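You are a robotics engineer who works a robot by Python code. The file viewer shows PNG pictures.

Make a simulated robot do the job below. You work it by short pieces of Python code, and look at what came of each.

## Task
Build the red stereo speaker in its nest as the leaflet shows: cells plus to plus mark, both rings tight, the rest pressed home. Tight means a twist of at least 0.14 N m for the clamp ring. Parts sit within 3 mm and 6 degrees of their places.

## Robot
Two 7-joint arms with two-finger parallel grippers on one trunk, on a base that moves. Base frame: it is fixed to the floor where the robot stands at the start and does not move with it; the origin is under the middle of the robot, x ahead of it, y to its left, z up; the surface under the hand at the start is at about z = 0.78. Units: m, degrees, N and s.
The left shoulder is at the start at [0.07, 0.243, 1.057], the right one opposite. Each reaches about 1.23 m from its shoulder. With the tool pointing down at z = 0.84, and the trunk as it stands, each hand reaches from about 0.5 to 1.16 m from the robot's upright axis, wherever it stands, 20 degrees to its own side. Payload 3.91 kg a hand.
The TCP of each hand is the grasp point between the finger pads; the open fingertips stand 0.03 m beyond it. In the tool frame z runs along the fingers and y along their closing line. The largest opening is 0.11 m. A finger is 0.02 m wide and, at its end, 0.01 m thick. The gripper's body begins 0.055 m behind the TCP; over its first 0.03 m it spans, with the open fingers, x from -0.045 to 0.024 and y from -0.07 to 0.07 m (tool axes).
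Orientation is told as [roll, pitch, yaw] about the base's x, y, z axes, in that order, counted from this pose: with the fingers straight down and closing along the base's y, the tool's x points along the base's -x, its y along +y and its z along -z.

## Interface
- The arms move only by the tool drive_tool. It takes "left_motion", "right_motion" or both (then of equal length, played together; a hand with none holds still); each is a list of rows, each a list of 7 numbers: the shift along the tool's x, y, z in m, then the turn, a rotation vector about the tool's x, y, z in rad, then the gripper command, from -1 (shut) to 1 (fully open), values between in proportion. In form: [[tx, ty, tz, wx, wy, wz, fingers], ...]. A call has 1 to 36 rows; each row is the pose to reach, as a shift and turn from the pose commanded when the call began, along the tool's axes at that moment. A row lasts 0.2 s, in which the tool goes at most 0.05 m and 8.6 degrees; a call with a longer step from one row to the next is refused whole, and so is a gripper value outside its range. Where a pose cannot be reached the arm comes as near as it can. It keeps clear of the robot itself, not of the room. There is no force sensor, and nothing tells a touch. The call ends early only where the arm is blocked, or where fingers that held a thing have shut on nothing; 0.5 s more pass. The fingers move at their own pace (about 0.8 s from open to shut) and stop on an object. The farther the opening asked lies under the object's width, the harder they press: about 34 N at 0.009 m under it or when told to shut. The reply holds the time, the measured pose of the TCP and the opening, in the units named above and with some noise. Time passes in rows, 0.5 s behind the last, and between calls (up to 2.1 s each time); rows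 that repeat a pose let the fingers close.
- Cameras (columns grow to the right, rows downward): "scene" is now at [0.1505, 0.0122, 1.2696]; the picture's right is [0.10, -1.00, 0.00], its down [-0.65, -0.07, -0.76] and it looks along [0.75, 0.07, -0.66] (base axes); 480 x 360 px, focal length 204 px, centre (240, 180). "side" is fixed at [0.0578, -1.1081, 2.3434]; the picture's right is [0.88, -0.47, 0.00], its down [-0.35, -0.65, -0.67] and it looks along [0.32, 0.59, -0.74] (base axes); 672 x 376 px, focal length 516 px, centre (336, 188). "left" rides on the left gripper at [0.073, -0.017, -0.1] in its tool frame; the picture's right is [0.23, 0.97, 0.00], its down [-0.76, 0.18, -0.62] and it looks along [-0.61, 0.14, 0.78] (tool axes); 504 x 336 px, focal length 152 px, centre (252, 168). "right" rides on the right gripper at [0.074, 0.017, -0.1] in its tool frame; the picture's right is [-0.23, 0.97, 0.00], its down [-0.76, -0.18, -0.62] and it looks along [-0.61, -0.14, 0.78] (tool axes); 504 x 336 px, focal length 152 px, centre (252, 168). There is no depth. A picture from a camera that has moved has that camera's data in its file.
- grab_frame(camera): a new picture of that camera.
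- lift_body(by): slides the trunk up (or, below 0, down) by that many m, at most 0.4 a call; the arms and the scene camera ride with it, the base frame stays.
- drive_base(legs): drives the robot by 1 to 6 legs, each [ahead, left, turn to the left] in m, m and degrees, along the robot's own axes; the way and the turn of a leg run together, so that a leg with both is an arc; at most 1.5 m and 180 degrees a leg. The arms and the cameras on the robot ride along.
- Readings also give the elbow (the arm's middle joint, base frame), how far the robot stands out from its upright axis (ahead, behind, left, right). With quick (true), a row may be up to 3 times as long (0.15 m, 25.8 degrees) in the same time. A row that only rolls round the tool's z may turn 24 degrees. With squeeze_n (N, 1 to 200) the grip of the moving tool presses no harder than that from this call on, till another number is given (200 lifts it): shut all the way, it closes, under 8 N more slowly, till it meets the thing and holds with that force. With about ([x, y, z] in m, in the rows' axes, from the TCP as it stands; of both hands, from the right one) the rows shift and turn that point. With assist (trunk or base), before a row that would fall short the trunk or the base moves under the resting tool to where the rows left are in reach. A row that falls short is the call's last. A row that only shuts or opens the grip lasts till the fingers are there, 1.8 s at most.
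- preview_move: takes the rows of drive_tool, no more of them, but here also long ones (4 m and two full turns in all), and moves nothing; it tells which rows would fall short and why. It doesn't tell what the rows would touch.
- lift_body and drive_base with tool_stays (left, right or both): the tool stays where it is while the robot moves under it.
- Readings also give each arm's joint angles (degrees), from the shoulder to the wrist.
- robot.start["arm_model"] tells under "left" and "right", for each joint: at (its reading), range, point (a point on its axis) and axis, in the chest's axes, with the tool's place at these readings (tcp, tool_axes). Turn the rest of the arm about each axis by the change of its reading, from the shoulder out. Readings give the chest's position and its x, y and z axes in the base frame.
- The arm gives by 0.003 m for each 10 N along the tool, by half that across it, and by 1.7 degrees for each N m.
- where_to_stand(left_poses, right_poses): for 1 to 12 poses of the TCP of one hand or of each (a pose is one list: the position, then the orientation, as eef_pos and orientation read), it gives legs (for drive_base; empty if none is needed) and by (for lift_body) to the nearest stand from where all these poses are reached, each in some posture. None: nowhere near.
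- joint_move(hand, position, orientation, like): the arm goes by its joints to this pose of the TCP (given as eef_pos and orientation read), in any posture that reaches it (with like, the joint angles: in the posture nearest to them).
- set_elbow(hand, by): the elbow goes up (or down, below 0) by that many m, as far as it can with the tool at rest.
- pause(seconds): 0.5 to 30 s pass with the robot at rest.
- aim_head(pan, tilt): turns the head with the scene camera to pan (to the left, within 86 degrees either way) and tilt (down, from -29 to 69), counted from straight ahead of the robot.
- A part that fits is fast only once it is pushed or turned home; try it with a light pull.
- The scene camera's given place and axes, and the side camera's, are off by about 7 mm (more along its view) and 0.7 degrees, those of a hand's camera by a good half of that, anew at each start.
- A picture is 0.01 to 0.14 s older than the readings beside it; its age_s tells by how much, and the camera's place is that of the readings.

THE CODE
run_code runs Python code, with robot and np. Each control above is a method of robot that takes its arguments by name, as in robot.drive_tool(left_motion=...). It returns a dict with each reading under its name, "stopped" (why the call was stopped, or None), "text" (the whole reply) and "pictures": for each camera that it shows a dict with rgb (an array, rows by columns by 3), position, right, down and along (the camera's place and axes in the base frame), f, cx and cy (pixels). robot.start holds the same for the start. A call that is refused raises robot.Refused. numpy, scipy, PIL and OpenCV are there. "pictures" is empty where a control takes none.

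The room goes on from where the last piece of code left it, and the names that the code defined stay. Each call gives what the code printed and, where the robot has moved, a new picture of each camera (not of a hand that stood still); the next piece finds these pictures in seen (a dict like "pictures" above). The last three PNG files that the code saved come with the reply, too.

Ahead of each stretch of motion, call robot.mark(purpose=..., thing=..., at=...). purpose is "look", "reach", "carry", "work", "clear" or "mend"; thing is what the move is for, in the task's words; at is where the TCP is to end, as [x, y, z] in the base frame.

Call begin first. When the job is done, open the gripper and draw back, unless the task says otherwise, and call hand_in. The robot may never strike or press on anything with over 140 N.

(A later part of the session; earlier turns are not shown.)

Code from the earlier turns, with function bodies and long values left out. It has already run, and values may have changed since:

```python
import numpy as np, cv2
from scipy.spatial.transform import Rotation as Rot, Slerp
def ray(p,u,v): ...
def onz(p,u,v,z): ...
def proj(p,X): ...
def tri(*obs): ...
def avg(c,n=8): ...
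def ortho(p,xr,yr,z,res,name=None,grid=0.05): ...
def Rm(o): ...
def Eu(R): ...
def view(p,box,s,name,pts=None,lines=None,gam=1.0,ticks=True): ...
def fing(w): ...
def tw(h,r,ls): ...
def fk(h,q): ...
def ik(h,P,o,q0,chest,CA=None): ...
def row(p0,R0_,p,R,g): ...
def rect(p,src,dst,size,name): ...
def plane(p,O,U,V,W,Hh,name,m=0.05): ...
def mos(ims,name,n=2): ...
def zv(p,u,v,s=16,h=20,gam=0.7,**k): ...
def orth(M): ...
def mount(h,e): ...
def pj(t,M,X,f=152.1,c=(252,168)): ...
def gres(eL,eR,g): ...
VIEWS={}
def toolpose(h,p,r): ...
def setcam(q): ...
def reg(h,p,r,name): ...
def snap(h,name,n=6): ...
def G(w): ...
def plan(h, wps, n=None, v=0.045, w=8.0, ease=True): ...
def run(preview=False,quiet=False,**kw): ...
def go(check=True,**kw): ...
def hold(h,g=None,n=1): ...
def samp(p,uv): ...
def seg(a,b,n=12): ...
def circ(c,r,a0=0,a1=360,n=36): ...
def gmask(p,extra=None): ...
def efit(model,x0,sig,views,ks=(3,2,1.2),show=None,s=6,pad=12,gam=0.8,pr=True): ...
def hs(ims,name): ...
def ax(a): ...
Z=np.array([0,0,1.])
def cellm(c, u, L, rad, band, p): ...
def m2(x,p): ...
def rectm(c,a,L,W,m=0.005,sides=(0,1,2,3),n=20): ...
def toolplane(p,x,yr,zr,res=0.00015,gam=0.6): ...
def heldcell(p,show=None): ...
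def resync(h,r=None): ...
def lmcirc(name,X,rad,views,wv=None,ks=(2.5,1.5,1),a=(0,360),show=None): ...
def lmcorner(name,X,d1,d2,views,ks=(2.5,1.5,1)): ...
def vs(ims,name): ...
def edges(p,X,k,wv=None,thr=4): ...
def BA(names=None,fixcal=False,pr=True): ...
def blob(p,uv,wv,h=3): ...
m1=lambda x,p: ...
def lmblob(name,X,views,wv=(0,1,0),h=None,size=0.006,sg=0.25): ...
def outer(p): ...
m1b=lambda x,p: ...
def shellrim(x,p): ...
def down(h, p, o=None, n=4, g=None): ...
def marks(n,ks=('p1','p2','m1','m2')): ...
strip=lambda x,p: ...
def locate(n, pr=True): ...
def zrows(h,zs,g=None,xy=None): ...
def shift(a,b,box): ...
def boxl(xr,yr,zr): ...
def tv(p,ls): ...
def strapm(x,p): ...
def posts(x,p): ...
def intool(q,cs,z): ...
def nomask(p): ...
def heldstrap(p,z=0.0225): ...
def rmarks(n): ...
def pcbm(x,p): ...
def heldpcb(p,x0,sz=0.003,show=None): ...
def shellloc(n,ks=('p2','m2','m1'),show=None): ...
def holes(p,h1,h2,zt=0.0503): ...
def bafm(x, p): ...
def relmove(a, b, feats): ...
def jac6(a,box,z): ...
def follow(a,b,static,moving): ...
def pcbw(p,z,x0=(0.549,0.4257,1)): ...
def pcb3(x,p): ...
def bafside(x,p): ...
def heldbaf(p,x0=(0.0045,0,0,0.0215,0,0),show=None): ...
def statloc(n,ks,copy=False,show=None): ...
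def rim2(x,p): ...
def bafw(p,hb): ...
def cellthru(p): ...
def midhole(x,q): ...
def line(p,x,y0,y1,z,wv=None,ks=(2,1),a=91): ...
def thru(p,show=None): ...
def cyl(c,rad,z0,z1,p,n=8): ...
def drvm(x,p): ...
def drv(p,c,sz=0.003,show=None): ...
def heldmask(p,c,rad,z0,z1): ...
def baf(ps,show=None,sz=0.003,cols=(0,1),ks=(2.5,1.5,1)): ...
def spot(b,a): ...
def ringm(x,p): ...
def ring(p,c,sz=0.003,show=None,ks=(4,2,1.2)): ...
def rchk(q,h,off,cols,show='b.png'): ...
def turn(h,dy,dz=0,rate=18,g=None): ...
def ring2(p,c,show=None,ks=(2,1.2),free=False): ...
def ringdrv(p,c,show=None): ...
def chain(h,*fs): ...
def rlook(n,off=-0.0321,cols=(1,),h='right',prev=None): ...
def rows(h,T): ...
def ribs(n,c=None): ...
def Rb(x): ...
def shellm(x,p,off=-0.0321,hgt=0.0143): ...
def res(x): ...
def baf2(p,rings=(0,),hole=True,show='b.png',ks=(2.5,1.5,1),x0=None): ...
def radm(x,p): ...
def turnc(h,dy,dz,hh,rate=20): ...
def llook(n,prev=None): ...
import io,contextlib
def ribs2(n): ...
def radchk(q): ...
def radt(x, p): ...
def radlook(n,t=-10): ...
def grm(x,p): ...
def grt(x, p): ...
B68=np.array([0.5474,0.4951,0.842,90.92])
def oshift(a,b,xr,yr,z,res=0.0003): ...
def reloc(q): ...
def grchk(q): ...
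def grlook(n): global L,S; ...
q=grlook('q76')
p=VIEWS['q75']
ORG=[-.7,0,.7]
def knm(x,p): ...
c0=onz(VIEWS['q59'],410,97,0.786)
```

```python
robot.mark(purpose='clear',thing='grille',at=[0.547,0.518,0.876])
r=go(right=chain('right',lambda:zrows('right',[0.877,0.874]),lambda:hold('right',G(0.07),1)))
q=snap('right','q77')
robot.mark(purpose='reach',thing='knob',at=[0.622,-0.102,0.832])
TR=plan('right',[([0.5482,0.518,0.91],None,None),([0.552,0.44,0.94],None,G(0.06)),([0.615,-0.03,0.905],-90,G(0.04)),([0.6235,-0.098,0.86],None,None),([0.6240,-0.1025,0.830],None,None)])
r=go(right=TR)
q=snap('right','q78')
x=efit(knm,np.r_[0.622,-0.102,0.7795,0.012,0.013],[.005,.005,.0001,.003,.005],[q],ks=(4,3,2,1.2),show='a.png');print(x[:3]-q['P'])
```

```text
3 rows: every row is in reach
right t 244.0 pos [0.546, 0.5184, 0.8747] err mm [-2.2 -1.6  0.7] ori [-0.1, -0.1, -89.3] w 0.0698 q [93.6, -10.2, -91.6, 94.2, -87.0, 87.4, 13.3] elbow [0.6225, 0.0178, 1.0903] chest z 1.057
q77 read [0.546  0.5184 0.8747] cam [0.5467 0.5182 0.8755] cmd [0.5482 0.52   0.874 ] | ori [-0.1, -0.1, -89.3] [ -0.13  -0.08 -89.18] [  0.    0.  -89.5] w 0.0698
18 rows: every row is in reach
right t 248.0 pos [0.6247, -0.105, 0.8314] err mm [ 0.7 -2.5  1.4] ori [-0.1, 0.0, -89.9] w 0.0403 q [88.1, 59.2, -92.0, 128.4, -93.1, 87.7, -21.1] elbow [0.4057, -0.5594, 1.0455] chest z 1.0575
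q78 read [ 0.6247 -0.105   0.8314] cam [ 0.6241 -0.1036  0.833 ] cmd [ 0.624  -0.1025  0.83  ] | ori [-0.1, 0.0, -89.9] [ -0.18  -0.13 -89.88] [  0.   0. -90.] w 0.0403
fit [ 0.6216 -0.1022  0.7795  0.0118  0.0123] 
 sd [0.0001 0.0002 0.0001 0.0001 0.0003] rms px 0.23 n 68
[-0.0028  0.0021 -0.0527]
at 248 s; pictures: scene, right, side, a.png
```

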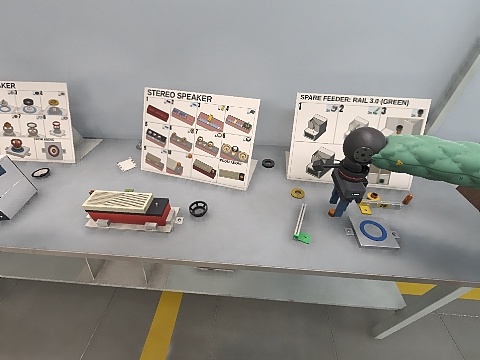

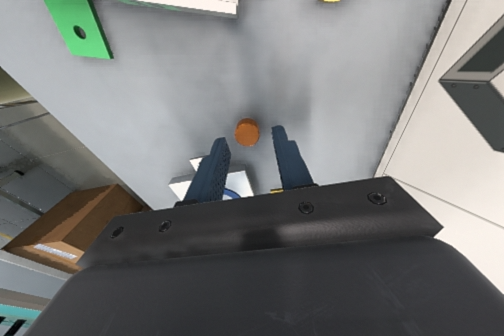

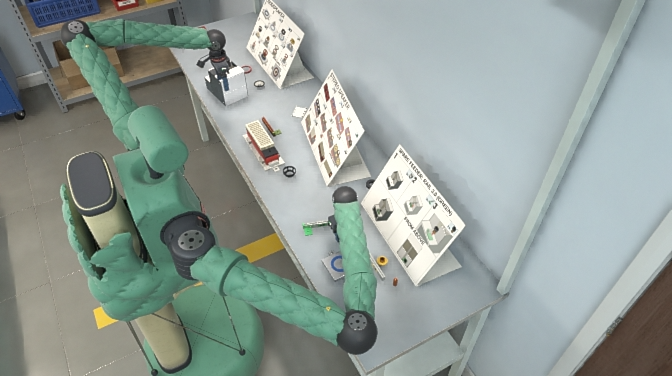

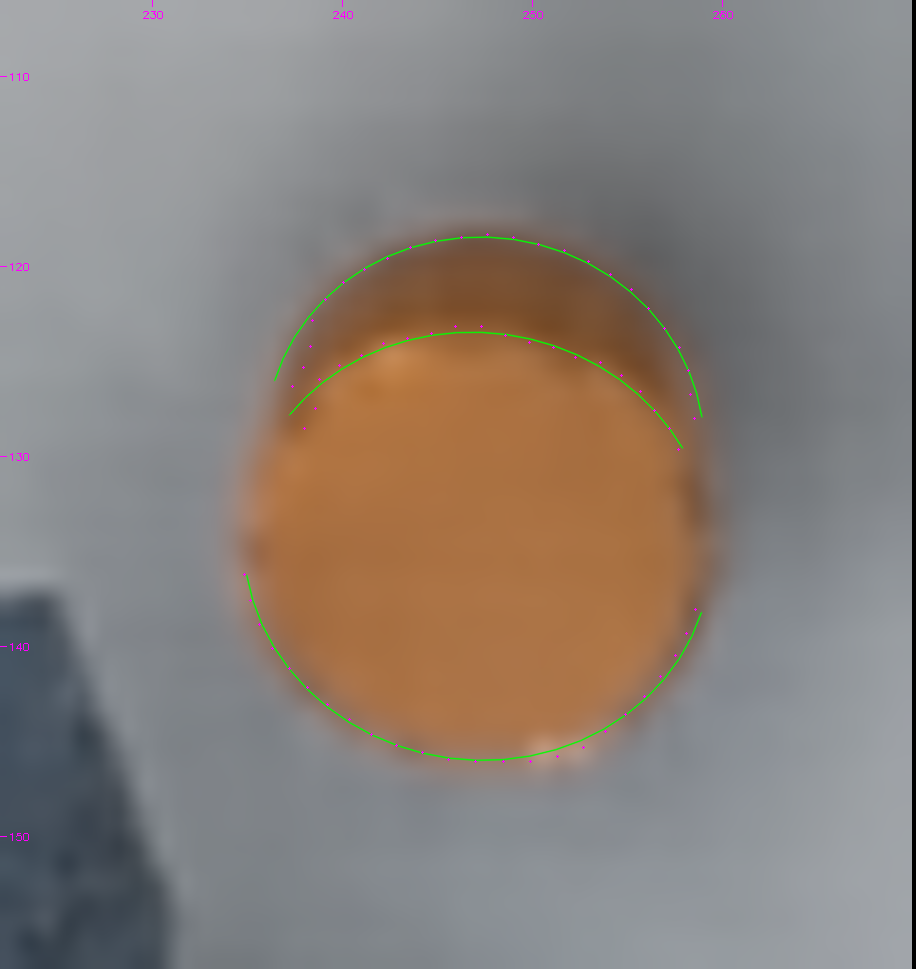

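```python
robot.mark(purpose='reach',thing='knob',at=[0.6216,-0.1022,0.8125])
r=go(right=down('right',[0.6220,-0.1008,0.8112],n=4,g=G(0.034)))
q=snap('right','q79')
x=efit(knm,x,[.005,.005,.0001,.003,.005],[q],ks=(4,3,2,1.2),show='a.png');print(x[:3]-q['P'])
```

```text
4 rows: every row is in reach
right t 249.3 pos [0.6211, -0.1023, 0.8142] err mm [-0.9 -1.5  3. ] ori [-0.3, -0.2, -89.8] w 0.0334 q [86.7, 58.9, -92.6, 128.5, -94.8, 86.9, -20.7] elbow [0.4088, -0.5564, 1.0381] chest z 1.0574
q79 read [ 0.6211 -0.1023  0.8142] cam [ 0.6219 -0.1028  0.8147] cmd [ 0.622  -0.1008  0.8112] | ori [-0.3, -0.2, -89.8] [ -0.31  -0.13 -89.82] [  0.   0. -90.] w 0.0334
fit [ 0.6215 -0.1028  0.7795  0.0119  0.0124] 
 sd [0.0001 0.0001 0.0001 0.0001 0.0003] rms px 0.18 n 63
[ 0.     -0.0002 -0.035 ]
at 249 s; pictures: scene, right, side, a.png
```

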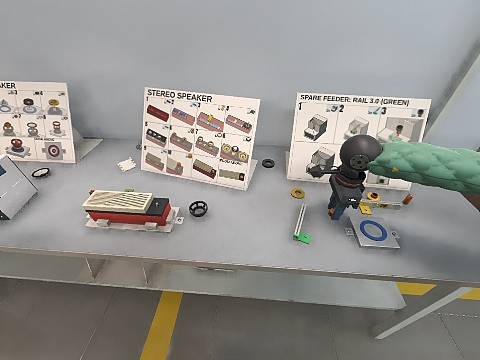

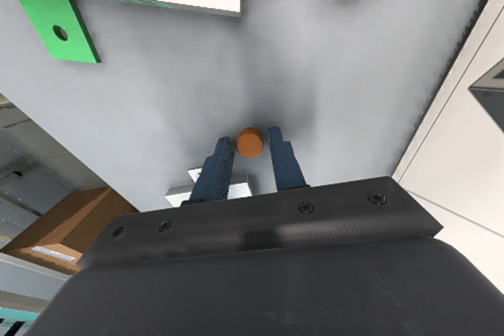

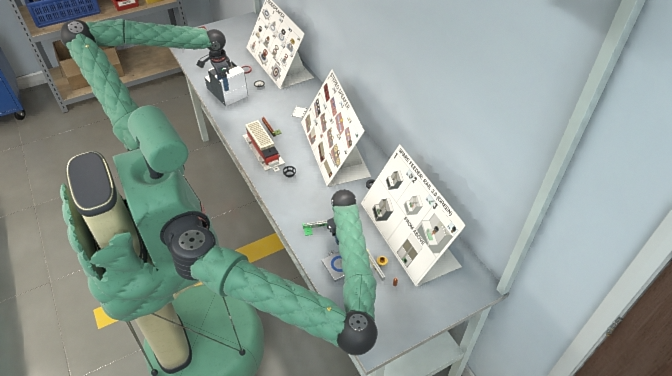

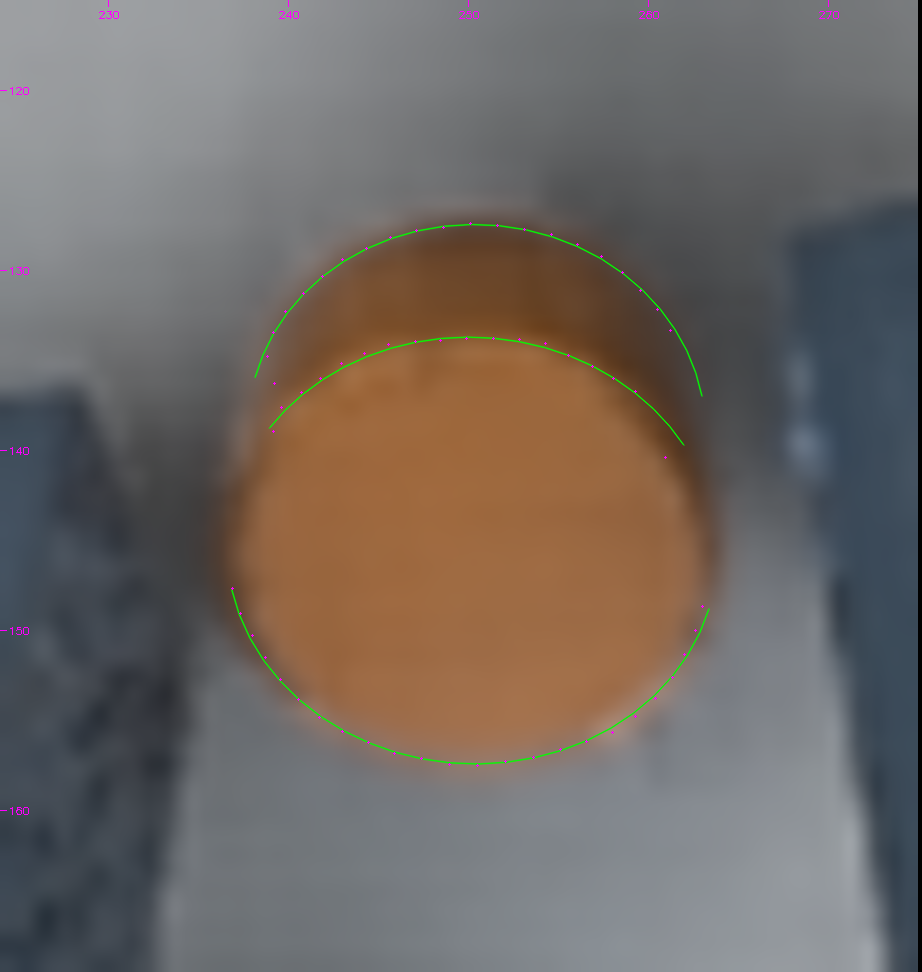

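```python
r=go(right=hold('right',-1,1),squeeze_n=15)
q=snap('right','q80')
KN=efit(knm,x,[.005,.005,.0001,.003,.005],[q],ks=(3,2,1.2));hK=(KN[:3]-q['P'])@q['R'];print(hK)
assert 0.021<q['w']<0.026
sh=spot(B68,-0.0864)
robot.mark(purpose='carry',thing='knob',at=[0.5488,0.409,0.913])
TR=plan('right',[([0.622,-0.100,0.85],None,None),([0.60,-0.02,0.91],None,None),([0.552,0.33,0.93],-89.5,None),([0.550,0.40,0.922],None,None),([0.5498,0.410,0.913],None,None)])
r=go(right=TR)
q=snap('right','q81');view(q,(180,40,320,200),6,'a.png',gam=0.7)
```

```text
1 rows: every row is in reach
right t 251.1 pos [0.6206, -0.1021, 0.8138] err mm [-1.4 -1.3  2.6] ori [0.0, 0.2, -89.8] w 0.0234 q [86.5, 59.1, -92.5, 128.7, -95.1, 86.5, -20.7] elbow [0.407, -0.559, 1.0376] chest z 1.0574
q80 read [ 0.6206 -0.1021  0.8138] cam [ 0.6223 -0.1026  0.8146] cmd [ 0.622  -0.1008  0.8112] | ori [0.0, 0.2, -89.8] [ -0.1    0.16 -89.66] [  0.   0. -90.] w 0.0234
fit [ 0.6213 -0.1026  0.7795  0.0119  0.0128] 
 sd [0.0001 0.0002 0.0001 0.0001 0.0003] rms px 0.16 n 44
[-0.0004 -0.0001  0.0347]
15 rows: every row is in reach
right t 254.7 pos [0.5474, 0.4122, 0.9111] err mm [-2.4  2.2 -1.9] ori [0.0, -0.1, -89.8] w 0.023 q [95.1, 0.9, -88.9, 106.7, -85.2, 89.6, 15.4] elbow [0.6371, -0.0859, 1.107] chest z 1.0573
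q81 read [0.5474 0.4122 0.9111] cam [0.5475 0.4119 0.9135] cmd [0.5498 0.41   0.913 ] | ori [0.0, -0.1, -89.8] [ -0.03  -0.13 -89.77] [  0.    0.  -89.5] w 0.023
at 255 s; pictures: scene, right, side, a.png
```

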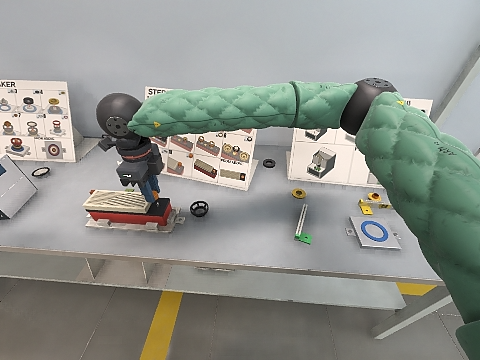

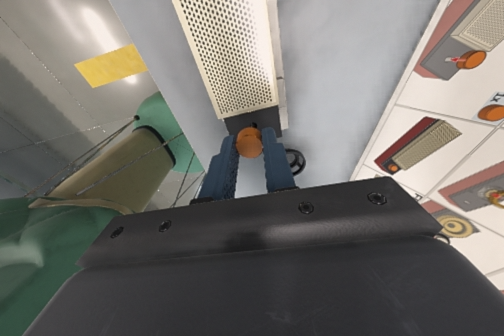

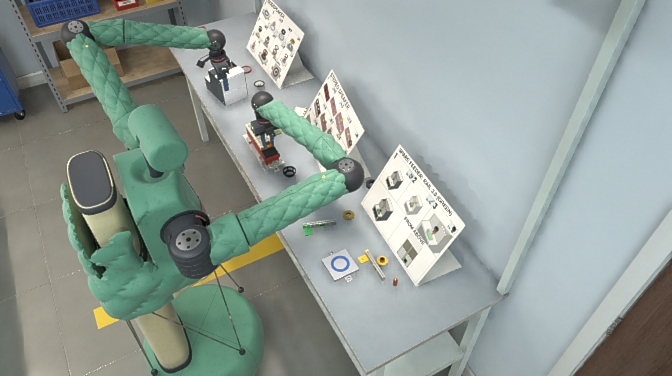

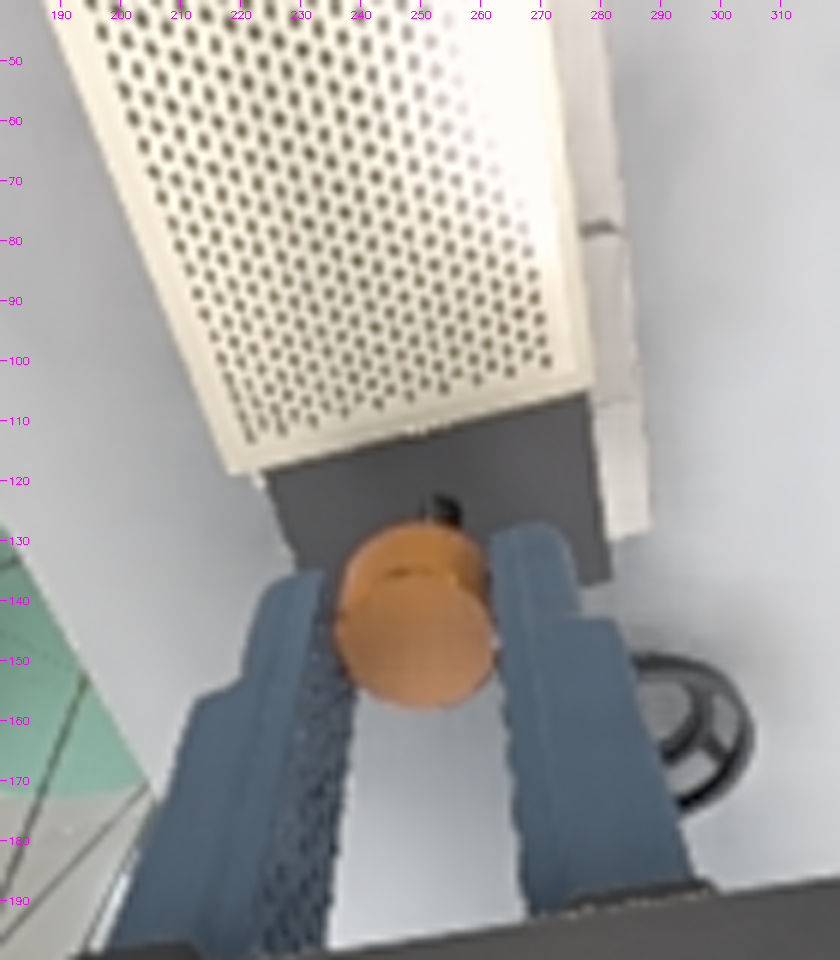

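```python
def asm(x,p):
    # x: shaft foot xyz, angle, grille end from shaft, grille height
    u,v=ax(x[3]);c=x[:3];g=c+Z*x[5];W=0.0301
    o=[seg(g+u*(x[4]+.003)+s*v*W,g+u*0.12+s*v*W,30) for s in(1,-1)]+[seg(g+u*x[4]-v*.026,g+u*x[4]+v*.024,20)]
    o+=[seg(c-u*.019+s*v*W,c+u*.013+s*v*W,16) for s in(1,-1)]+[seg(c-u*.02115-v*.0285,c-u*.02115+v*.0285,60)]
    if p.get('hole'): o+=[circ(c,0.0041,30,150,10)]
    return o
def knt(x,p):
    R=p['R']@Rot.from_euler('yx',x[3:5],degrees=True).as_matrix();o=p['P']+p['R']@x[:3]
    f=lambda P:P@R.T+o;d=R.T@(p['position']-o);a=np.degrees(np.arctan2(d[1],d[0]));O=-np.array(ORG)
    return [(f(circ([0,0,0],0.0119,a-75,a+75,24)),O),(f(circ([0,0,-0.0127],0.0119,a+100,a+260,24)),O)]
for n in('q80','q81'): x=efit(knt,np.r_[hK,0,0],[.003,.001,.0001,10,.1],[VIEWS[n]],ks=(2,1.2),show='c.png')
heldmask(q,hK,0.012,0.0215,0.035);q['hole']=True
AS=efit(asm,np.r_[sh,90.9,0.0226,0.0172],[.003,.003,.002,1,.001,.001],[q],ks=(3,2,1),show='b.png')
print('knob-shaft',(q['P']+q['R']@hK-AS[:3])*1000)
S=avg('scene',12);view(S,(125,175,185,230),15,'a.png',gam=0.7)
```

```text
fit [-0.0004  0.      0.0347 -0.0924 -0.0004] 
 sd [0.0003 0.0001 0.0001 4.1373 0.1   ] rms px 0.11 n 30
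fit [ 0.0001 -0.0002  0.0346  1.097   0.0015] 
 sd [0.0003 0.0002 0.0001 4.1608 0.1   ] rms px 0.20 n 29
fit [ 0.5498  0.4092  0.8417 91.2201  0.022   0.0173] 
 sd [0.0001 0.0003 0.0004 0.0698 0.0003 0.0005] rms px 0.13 n 95
knob-shaft [-2.5295  2.4481 35.9685]
at 255 s; pictures: c.png, b.png, a.png
```

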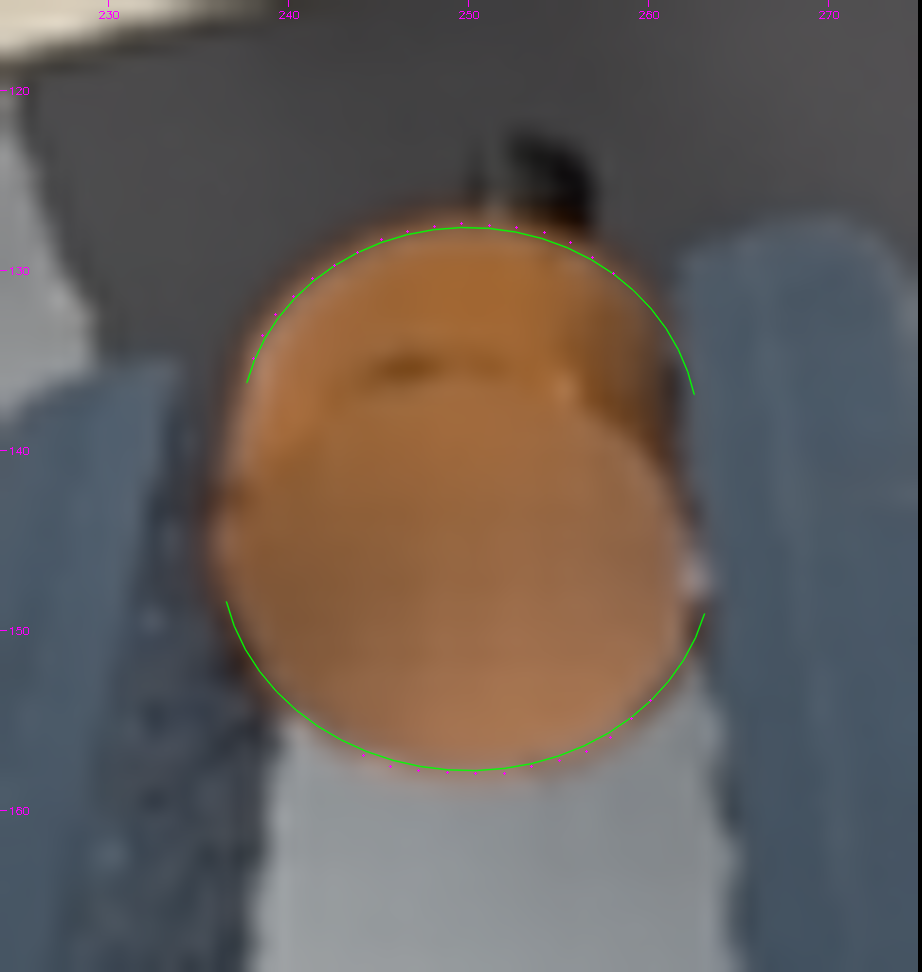

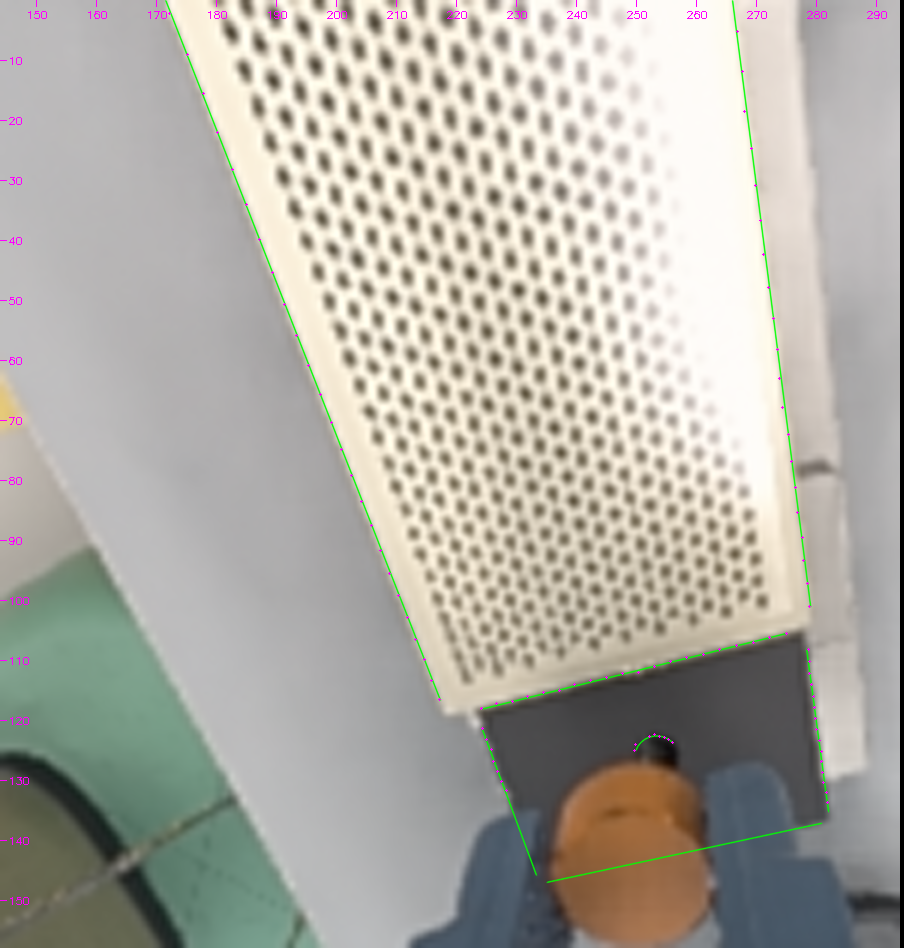

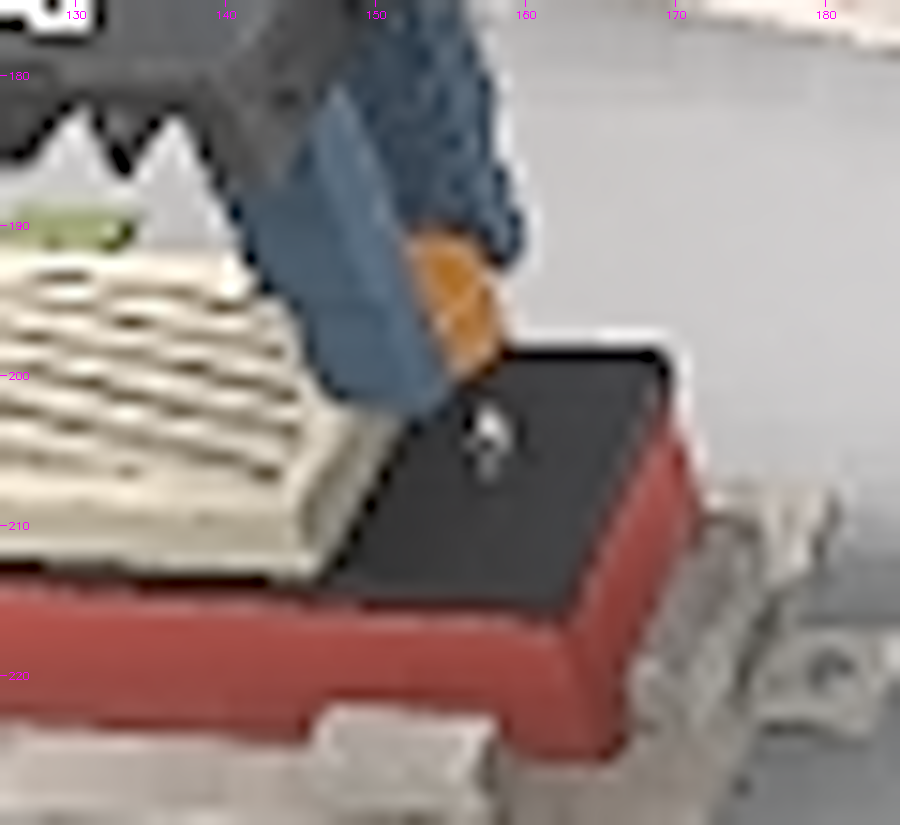

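```python
for n,uv in(('l48',(424.2,113.3)),('l52',(72.5,115.8))):
    p=VIEWS[n]
    with contextlib.redirect_stdout(io.StringIO()): bb=baf2(p,show=None,x0=np.array([0.5475,0.4962,0.8418,91.0]))
    f=spot(bb,-0.0864);zs=np.arange(0,0.02,0.0001);e=np.linalg.norm(proj(p,f+zs[:,None]*Z)-uv,axis=1);print(n,'shaft height',zs[e.argmin()],e.min())
hK=np.array([-0.0002,-0.0001,0.0347])
robot.mark(purpose='carry',thing='knob',at=[0.5499,0.4094,0.879])
r=go(right=down('right',[0.5517,0.4085,0.8905],n=4))
def knlook(n):
    global S
    q=snap('right',n);x=efit(knt,np.r_[hK,0,0],[.003,.001,.0001,3,.1],[q],ks=(2,1.2));heldmask(q,hK,0.012,0.0215,0.035)
    x=efit(asm,AS,[.003,.003,.002,1,.00005,.00005],[q],ks=(3,2,1));print('knob-shaft',(q['P']+q['R']@hK-x[:3])*1000)
    S=avg('scene',12);q['S']=S;hs([view(q,(205,90,300,180),8,None,gam=0.7),view(S,(135,180,180,230),14,None,gam=0.7)],'a.png');return q
q=knlook('q82')
```

```text
l48 shaft height 0.0098 0.11249630999636584
l52 shaft height 0.010100000000000001 0.4814976762505287
4 rows: every row is in reach
right t 255.9 pos [0.5506, 0.4081, 0.8897] err mm [-1.1 -0.4 -0.8] ori [0.0, -0.1, -89.8] w 0.023 q [93.8, 1.2, -90.3, 106.9, -86.8, 88.6, 15.2] elbow [0.6387, -0.0873, 1.093] chest z 1.0573
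q82 read [0.5506 0.4081 0.8897] cam [0.5483 0.4081 0.8897] cmd [0.5517 0.4085 0.8905] | ori [0.0, -0.1, -89.8] [  0.    -0.08 -89.71] [  0.    0.  -89.5] w 0.023
fit [-0.     -0.0001  0.0347  0.3521  0.0011] 
 sd [0.0002 0.0001 0.0001 2.4787 0.1   ] rms px 0.20 n 29
fit [ 0.5484  0.4088  0.8418 91.3578  0.022   0.0173] 
 sd [0.0001 0.0001 0.0002 0.0742 0.     0.    ] rms px 0.17 n 79
knob-shaft [ 0.9223 -1.0195 13.2374]
at 256 s; pictures: scene, right, side, a.png
```

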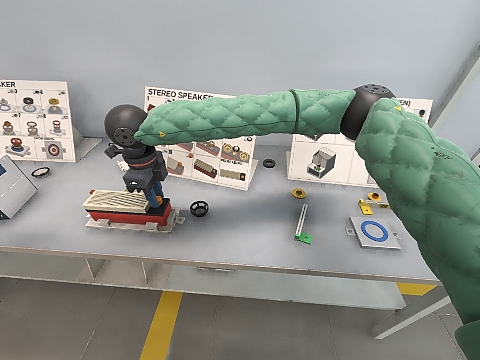

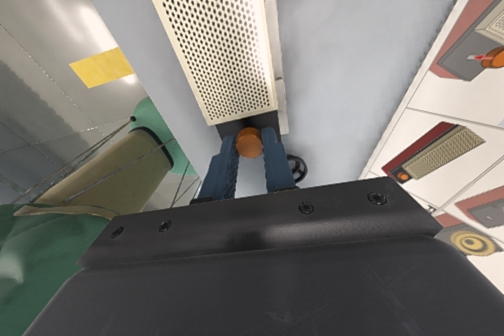

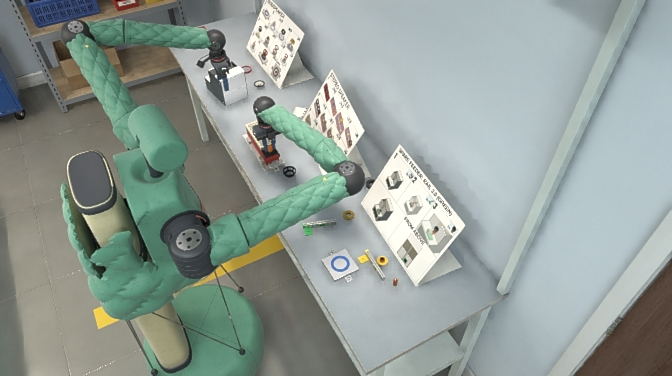

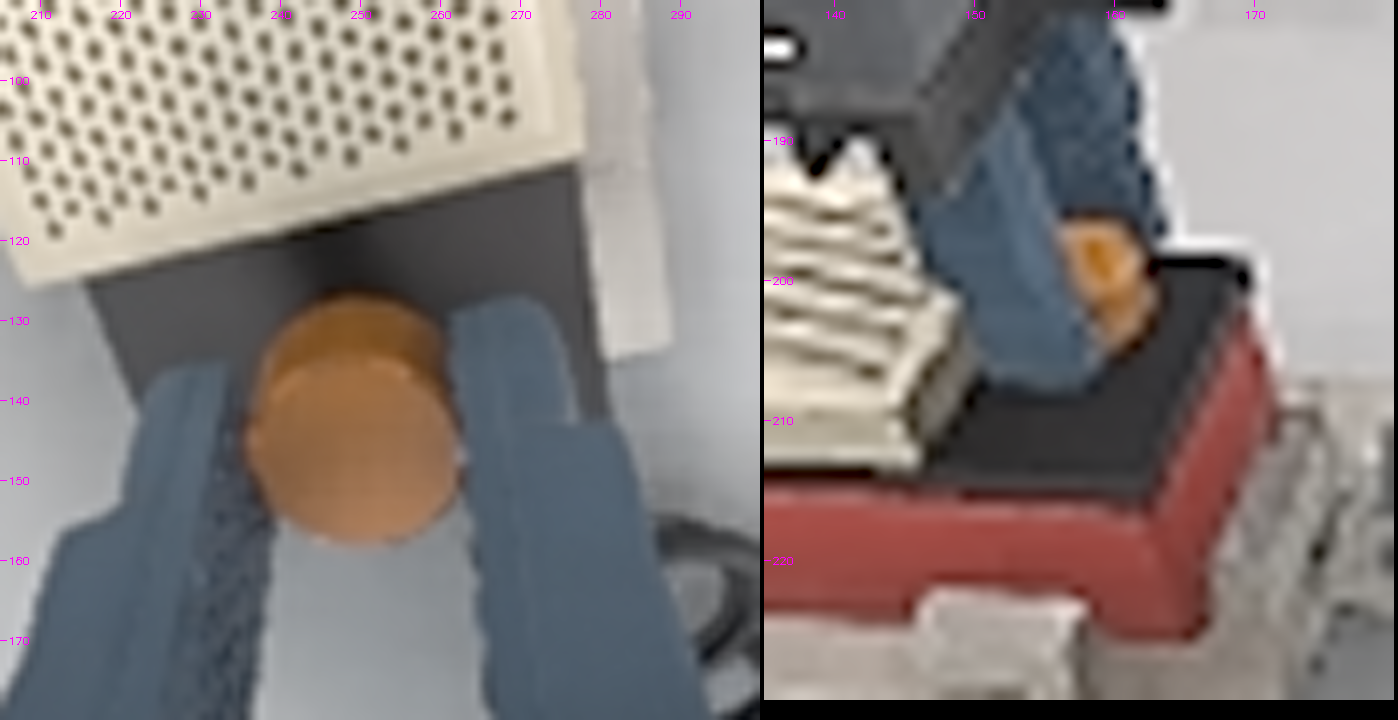

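```python
r=go(right=zrows('right',[0.890,0.8888,0.887,0.885,0.8835],xy=[0.5509,0.4096]))
q=knlook('q83')
```

```text
5 rows: every row is in reach
right t 257.6 pos [0.55, 0.4084, 0.8839] err mm [-0.9 -1.2  0.4] ori [0.0, -0.1, -89.8] w 0.023 q [93.5, 1.2, -90.7, 106.9, -87.1, 88.3, 15.2] elbow [0.6394, -0.0896, 1.0892] chest z 1.0573
q83 read [0.55   0.4084 0.8839] cam [0.55   0.4079 0.8847] cmd [0.5509 0.4096 0.8835] | ori [0.0, -0.1, -89.8] [ -0.07  -0.08 -89.77] [  0.    0.  -89.5] w 0.023
fit [ 0.     -0.0001  0.0347  0.5693  0.0014] 
 sd [0.0002 0.0001 0.0001 2.5057 0.1   ] rms px 0.22 n 29
fit [ 0.5486  0.4087  0.842  91.311   0.022   0.0173] 
 sd [0.0001 0.0001 0.0002 0.0748 0.     0.    ] rms px 0.18 n 77
knob-shaft [ 1.2622 -0.8027  7.637 ]
at 258 s; pictures: scene, right, side, a.png
```

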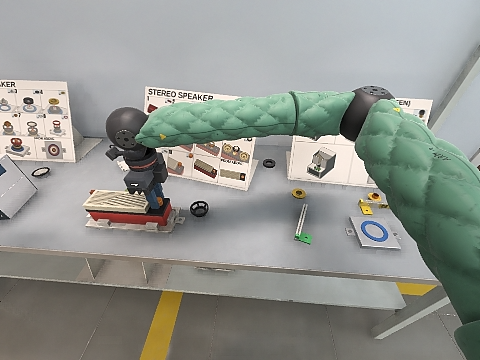

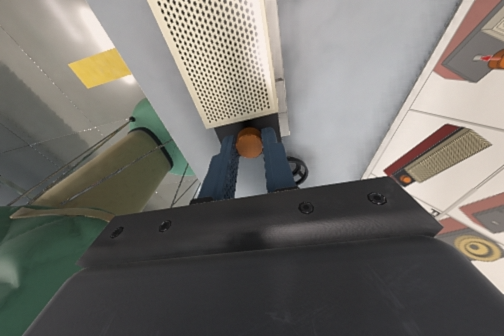

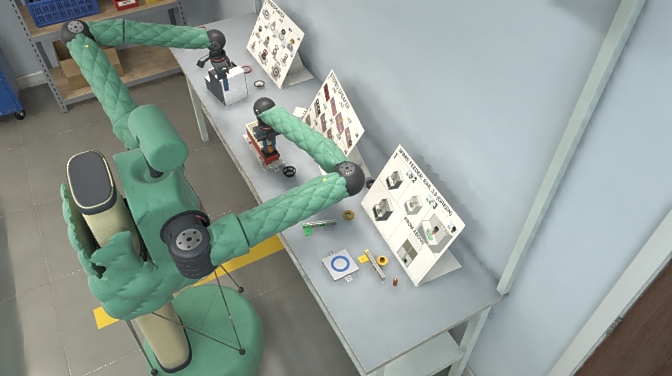

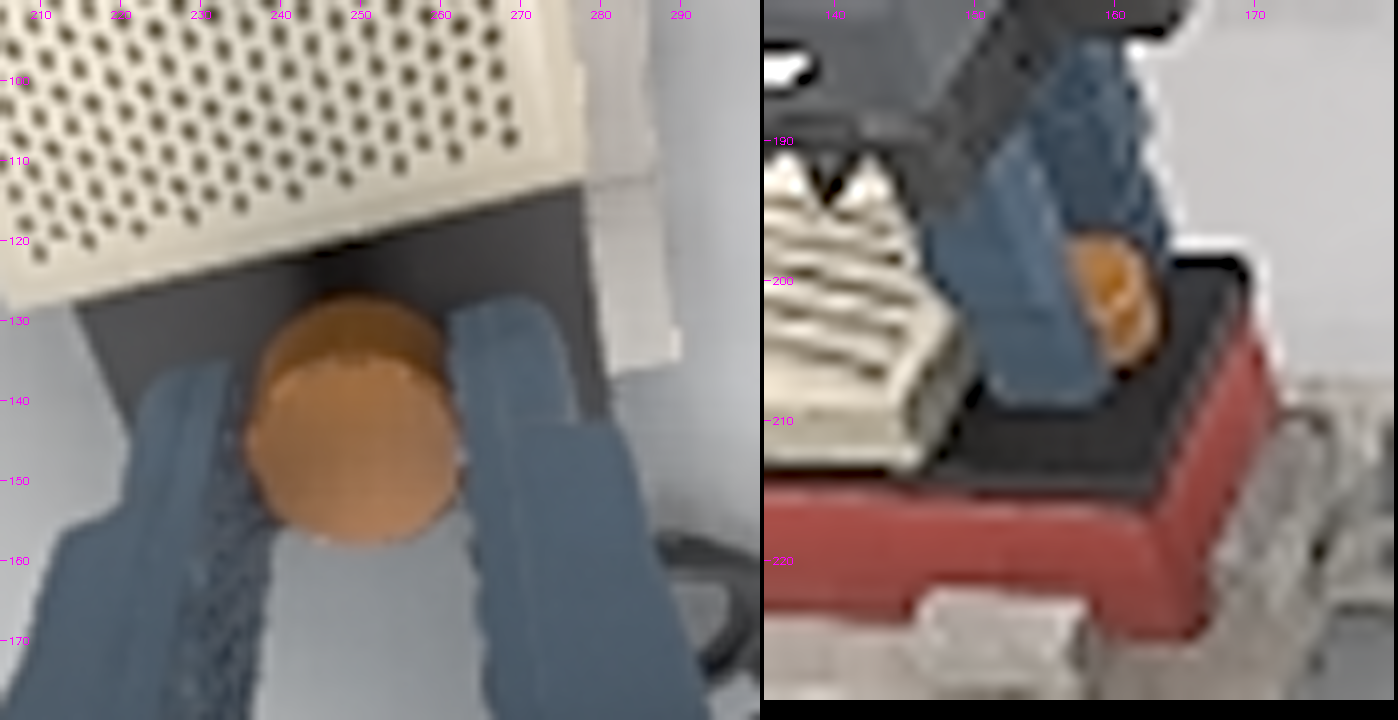

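```python
robot.mark(purpose='work',thing='knob',at=[0.549,0.409,0.877])
r=go(right=zrows('right',[0.883,0.881,0.8785,0.8765],xy=[0.5497,0.4103]))
q=knlook('q84')
```

```text
4 rows: every row is in reach
right t 258.6 pos [0.5474, 0.4092, 0.8775] err mm [-2.3 -1.1  1. ] ori [0.0, -0.1, -89.8] w 0.023 q [93.2, 1.1, -91.0, 107.0, -87.5, 88.1, 15.4] elbow [0.6403, -0.0867, 1.0861] chest z 1.0574
q84 read [0.5474 0.4092 0.8775] cam [0.5473 0.4079 0.88  ] cmd [0.5497 0.4103 0.8765] | ori [0.0, -0.1, -89.8] [ -0.09  -0.05 -89.8 ] [  0.    0.  -89.5] w 0.023
fit [ 0.     -0.0001  0.0347  0.7118  0.0015] 
 sd [0.0002 0.0002 0.0001 2.5501 0.1   ] rms px 0.25 n 28
fit [ 0.5483  0.4086  0.8417 91.2456  0.022   0.0173] 
 sd [0.0001 0.0001 0.0001 0.0751 0.     0.    ] rms px 0.16 n 74
knob-shaft [-1.1315 -0.3051  2.3766]
at 259 s; pictures: scene, right, side, a.png
```

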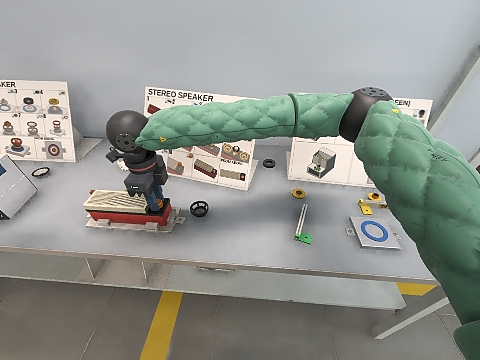

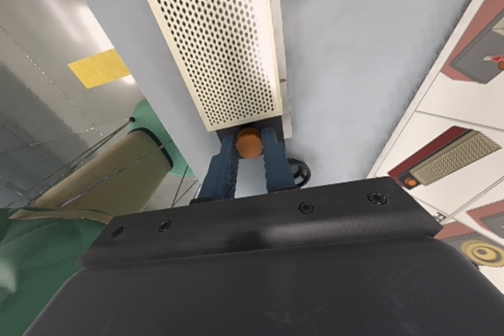

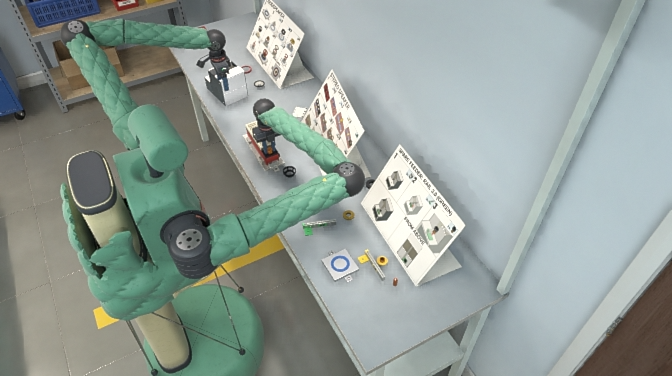

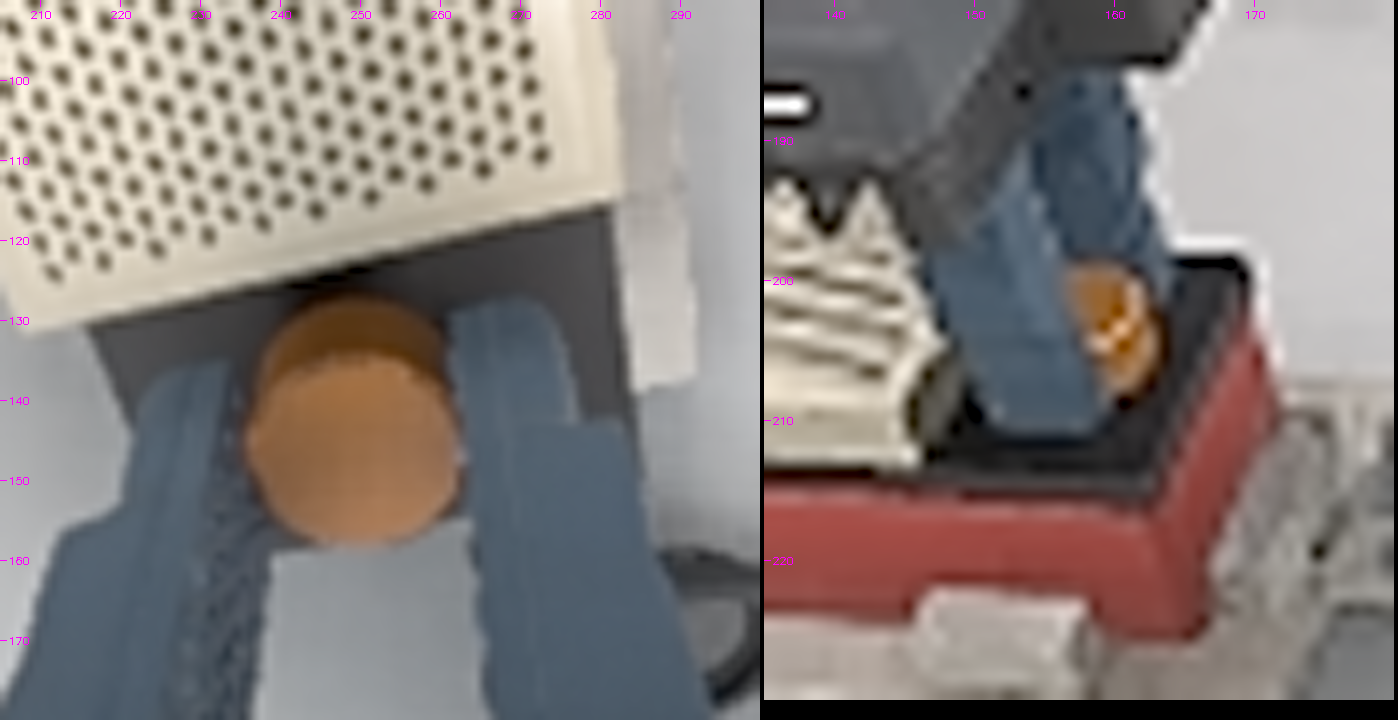

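```python
r=go(right=zrows('right',[0.8755,0.873,0.870,0.8665],xy=[0.5505,0.4104]),squeeze_n=28)
q=knlook('q85')
```

```text
4 rows: every row is in reach
right t 259.9 pos [0.5486, 0.4084, 0.8758] err mm [-1.9 -2.   9.3] ori [-0.2, -0.1, -89.5] w 0.0232 q [92.9, 1.1, -91.2, 106.7, -87.7, 87.9, 14.8] elbow [0.6386, -0.0843, 1.0858] chest z 1.0569
q85 read [0.5486 0.4084 0.8758] cam [0.5487 0.4079 0.8753] cmd [0.5505 0.4104 0.8665] | ori [-0.2, -0.1, -89.5] [ -0.13  -0.15 -89.38] [  0.    0.  -89.5] w 0.0232
fit [-0.0013 -0.0006  0.0347  0.2288  0.0005] 
 sd [0.0002 0.0002 0.0001 2.7985 0.1   ] rms px 0.34 n 21
fit [ 0.5488  0.4078  0.842  91.2946  0.022   0.0173] 
 sd [0.0001 0.0001 0.0001 0.0764 0.     0.    ] rms px 0.17 n 76
knob-shaft [-0.314   0.0588 -1.1158]
at 260 s; pictures: scene, right, side, a.png
```

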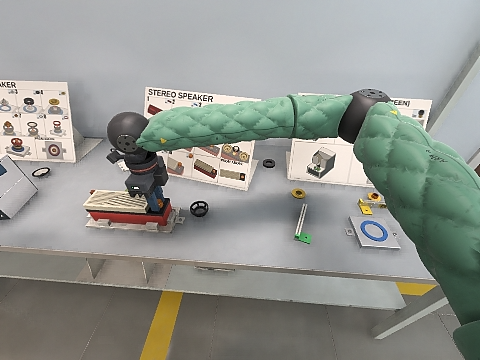

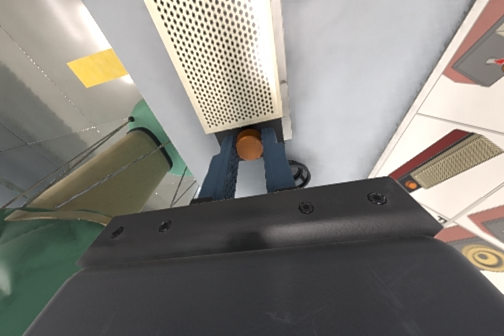

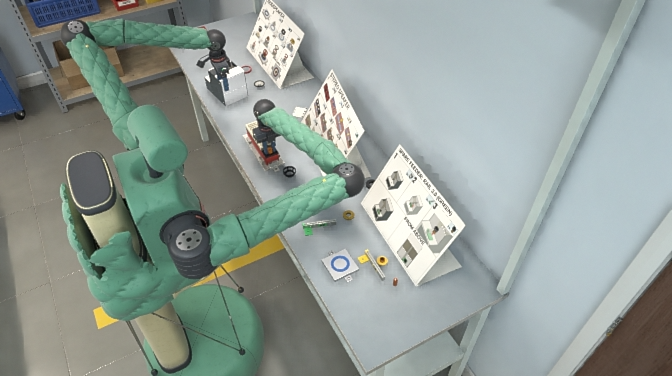

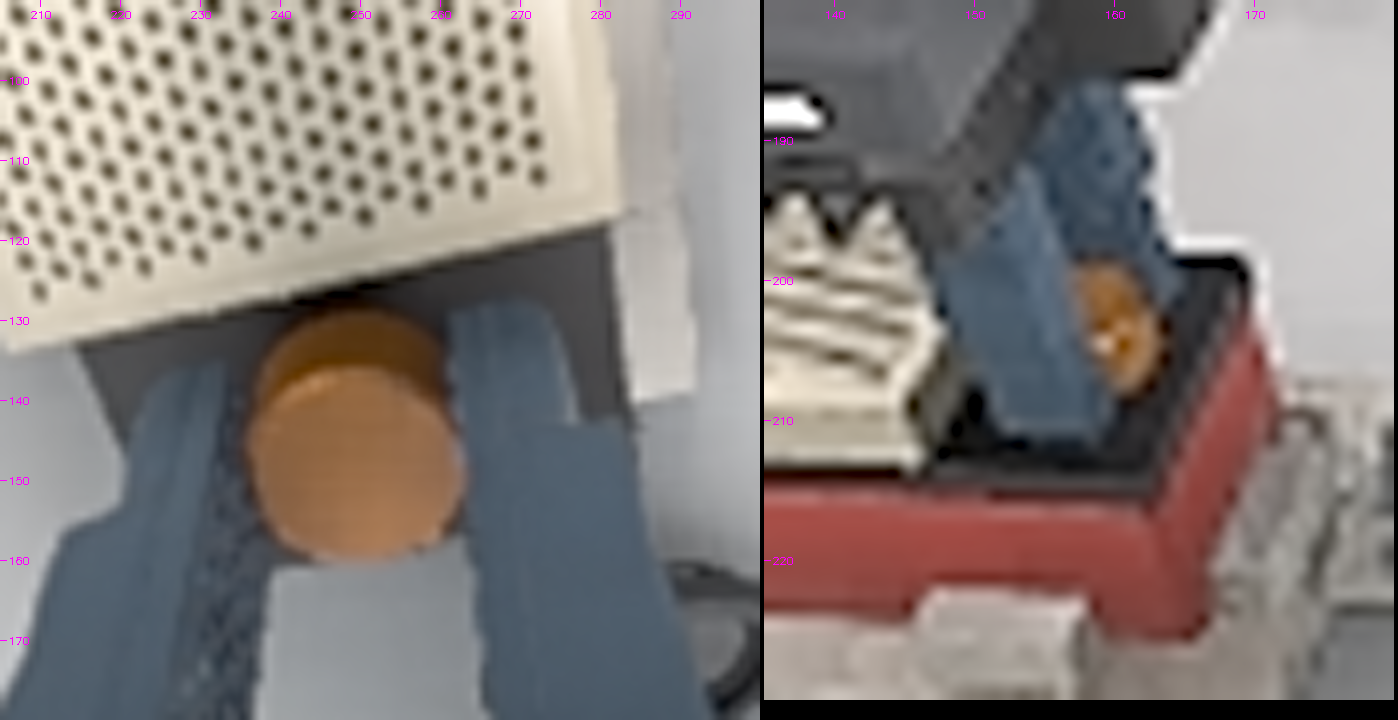

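```python
r=go(right=zrows('right',[0.872,0.876,0.8785,0.880]),squeeze_n=15)
q=knlook('q86');p=VIEWS['q85']
for nm,bx in(('knob',(238,128,262,163)),('grille end',(205,105,285,130)),('baffle end',(241,158,263,170)),('nest',(283,125,300,145)),('basket',(290,155,318,192))): print(nm,shift(p,q,bx))
for nm,bx in(('shell end',(162,194,175,226)),('knob',(156,198,166,210)),('shell left',(80,195,100,222)),('nest',(172,212,190,228))): print('scene',nm,shift(p['S'],q['S'],bx))
hs([view(VIEWS[k]['S'],(135,180,185,232),13,None,gam=0.7) for k in('q85','q86')],'b.png')
```

```text
4 rows: every row is in reach
right t 261.1 pos [0.5495, 0.4089, 0.8818] err mm [-1.  -1.5  1.8] ori [-0.2, -0.2, -89.5] w 0.0229 q [93.4, 1.1, -90.7, 106.8, -87.2, 88.3, 14.9] elbow [0.6393, -0.0878, 1.0882] chest z 1.0567
q86 read [0.5495 0.4089 0.8818] cam [0.549  0.4095 0.8819] cmd [0.5505 0.4104 0.88  ] | ori [-0.2, -0.2, -89.5] [ -0.31  -0.14 -89.48] [  0.    0.  -89.5] w 0.0229
fit [-0.0012 -0.0006  0.0347  0.8537  0.0016] 
 sd [0.0002 0.0002 0.0001 2.7883 0.1   ] rms px 0.38 n 23
fit [ 0.5486  0.4087  0.8415 91.3293  0.022   0.0173] 
 sd [0.0001 0.0001 0.0002 0.0744 0.     0.    ] rms px 0.15 n 76
knob-shaft [0.369  0.1987 5.6407]
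knob [-0.1  -0.48]
grille end [ 0.01 -2.82]
baffle end [ 0.87 -2.31]
nest [-1.73 -2.29]
basket [-1.6  -1.72]
scene shell end [-0.07 -0.05]
scene knob [-1.31 -0.85]
scene shell left [-0.28  0.04]
scene nest [0.03 0.07]
at 261 s; pictures: scene, right, side, a.png, b.png
```

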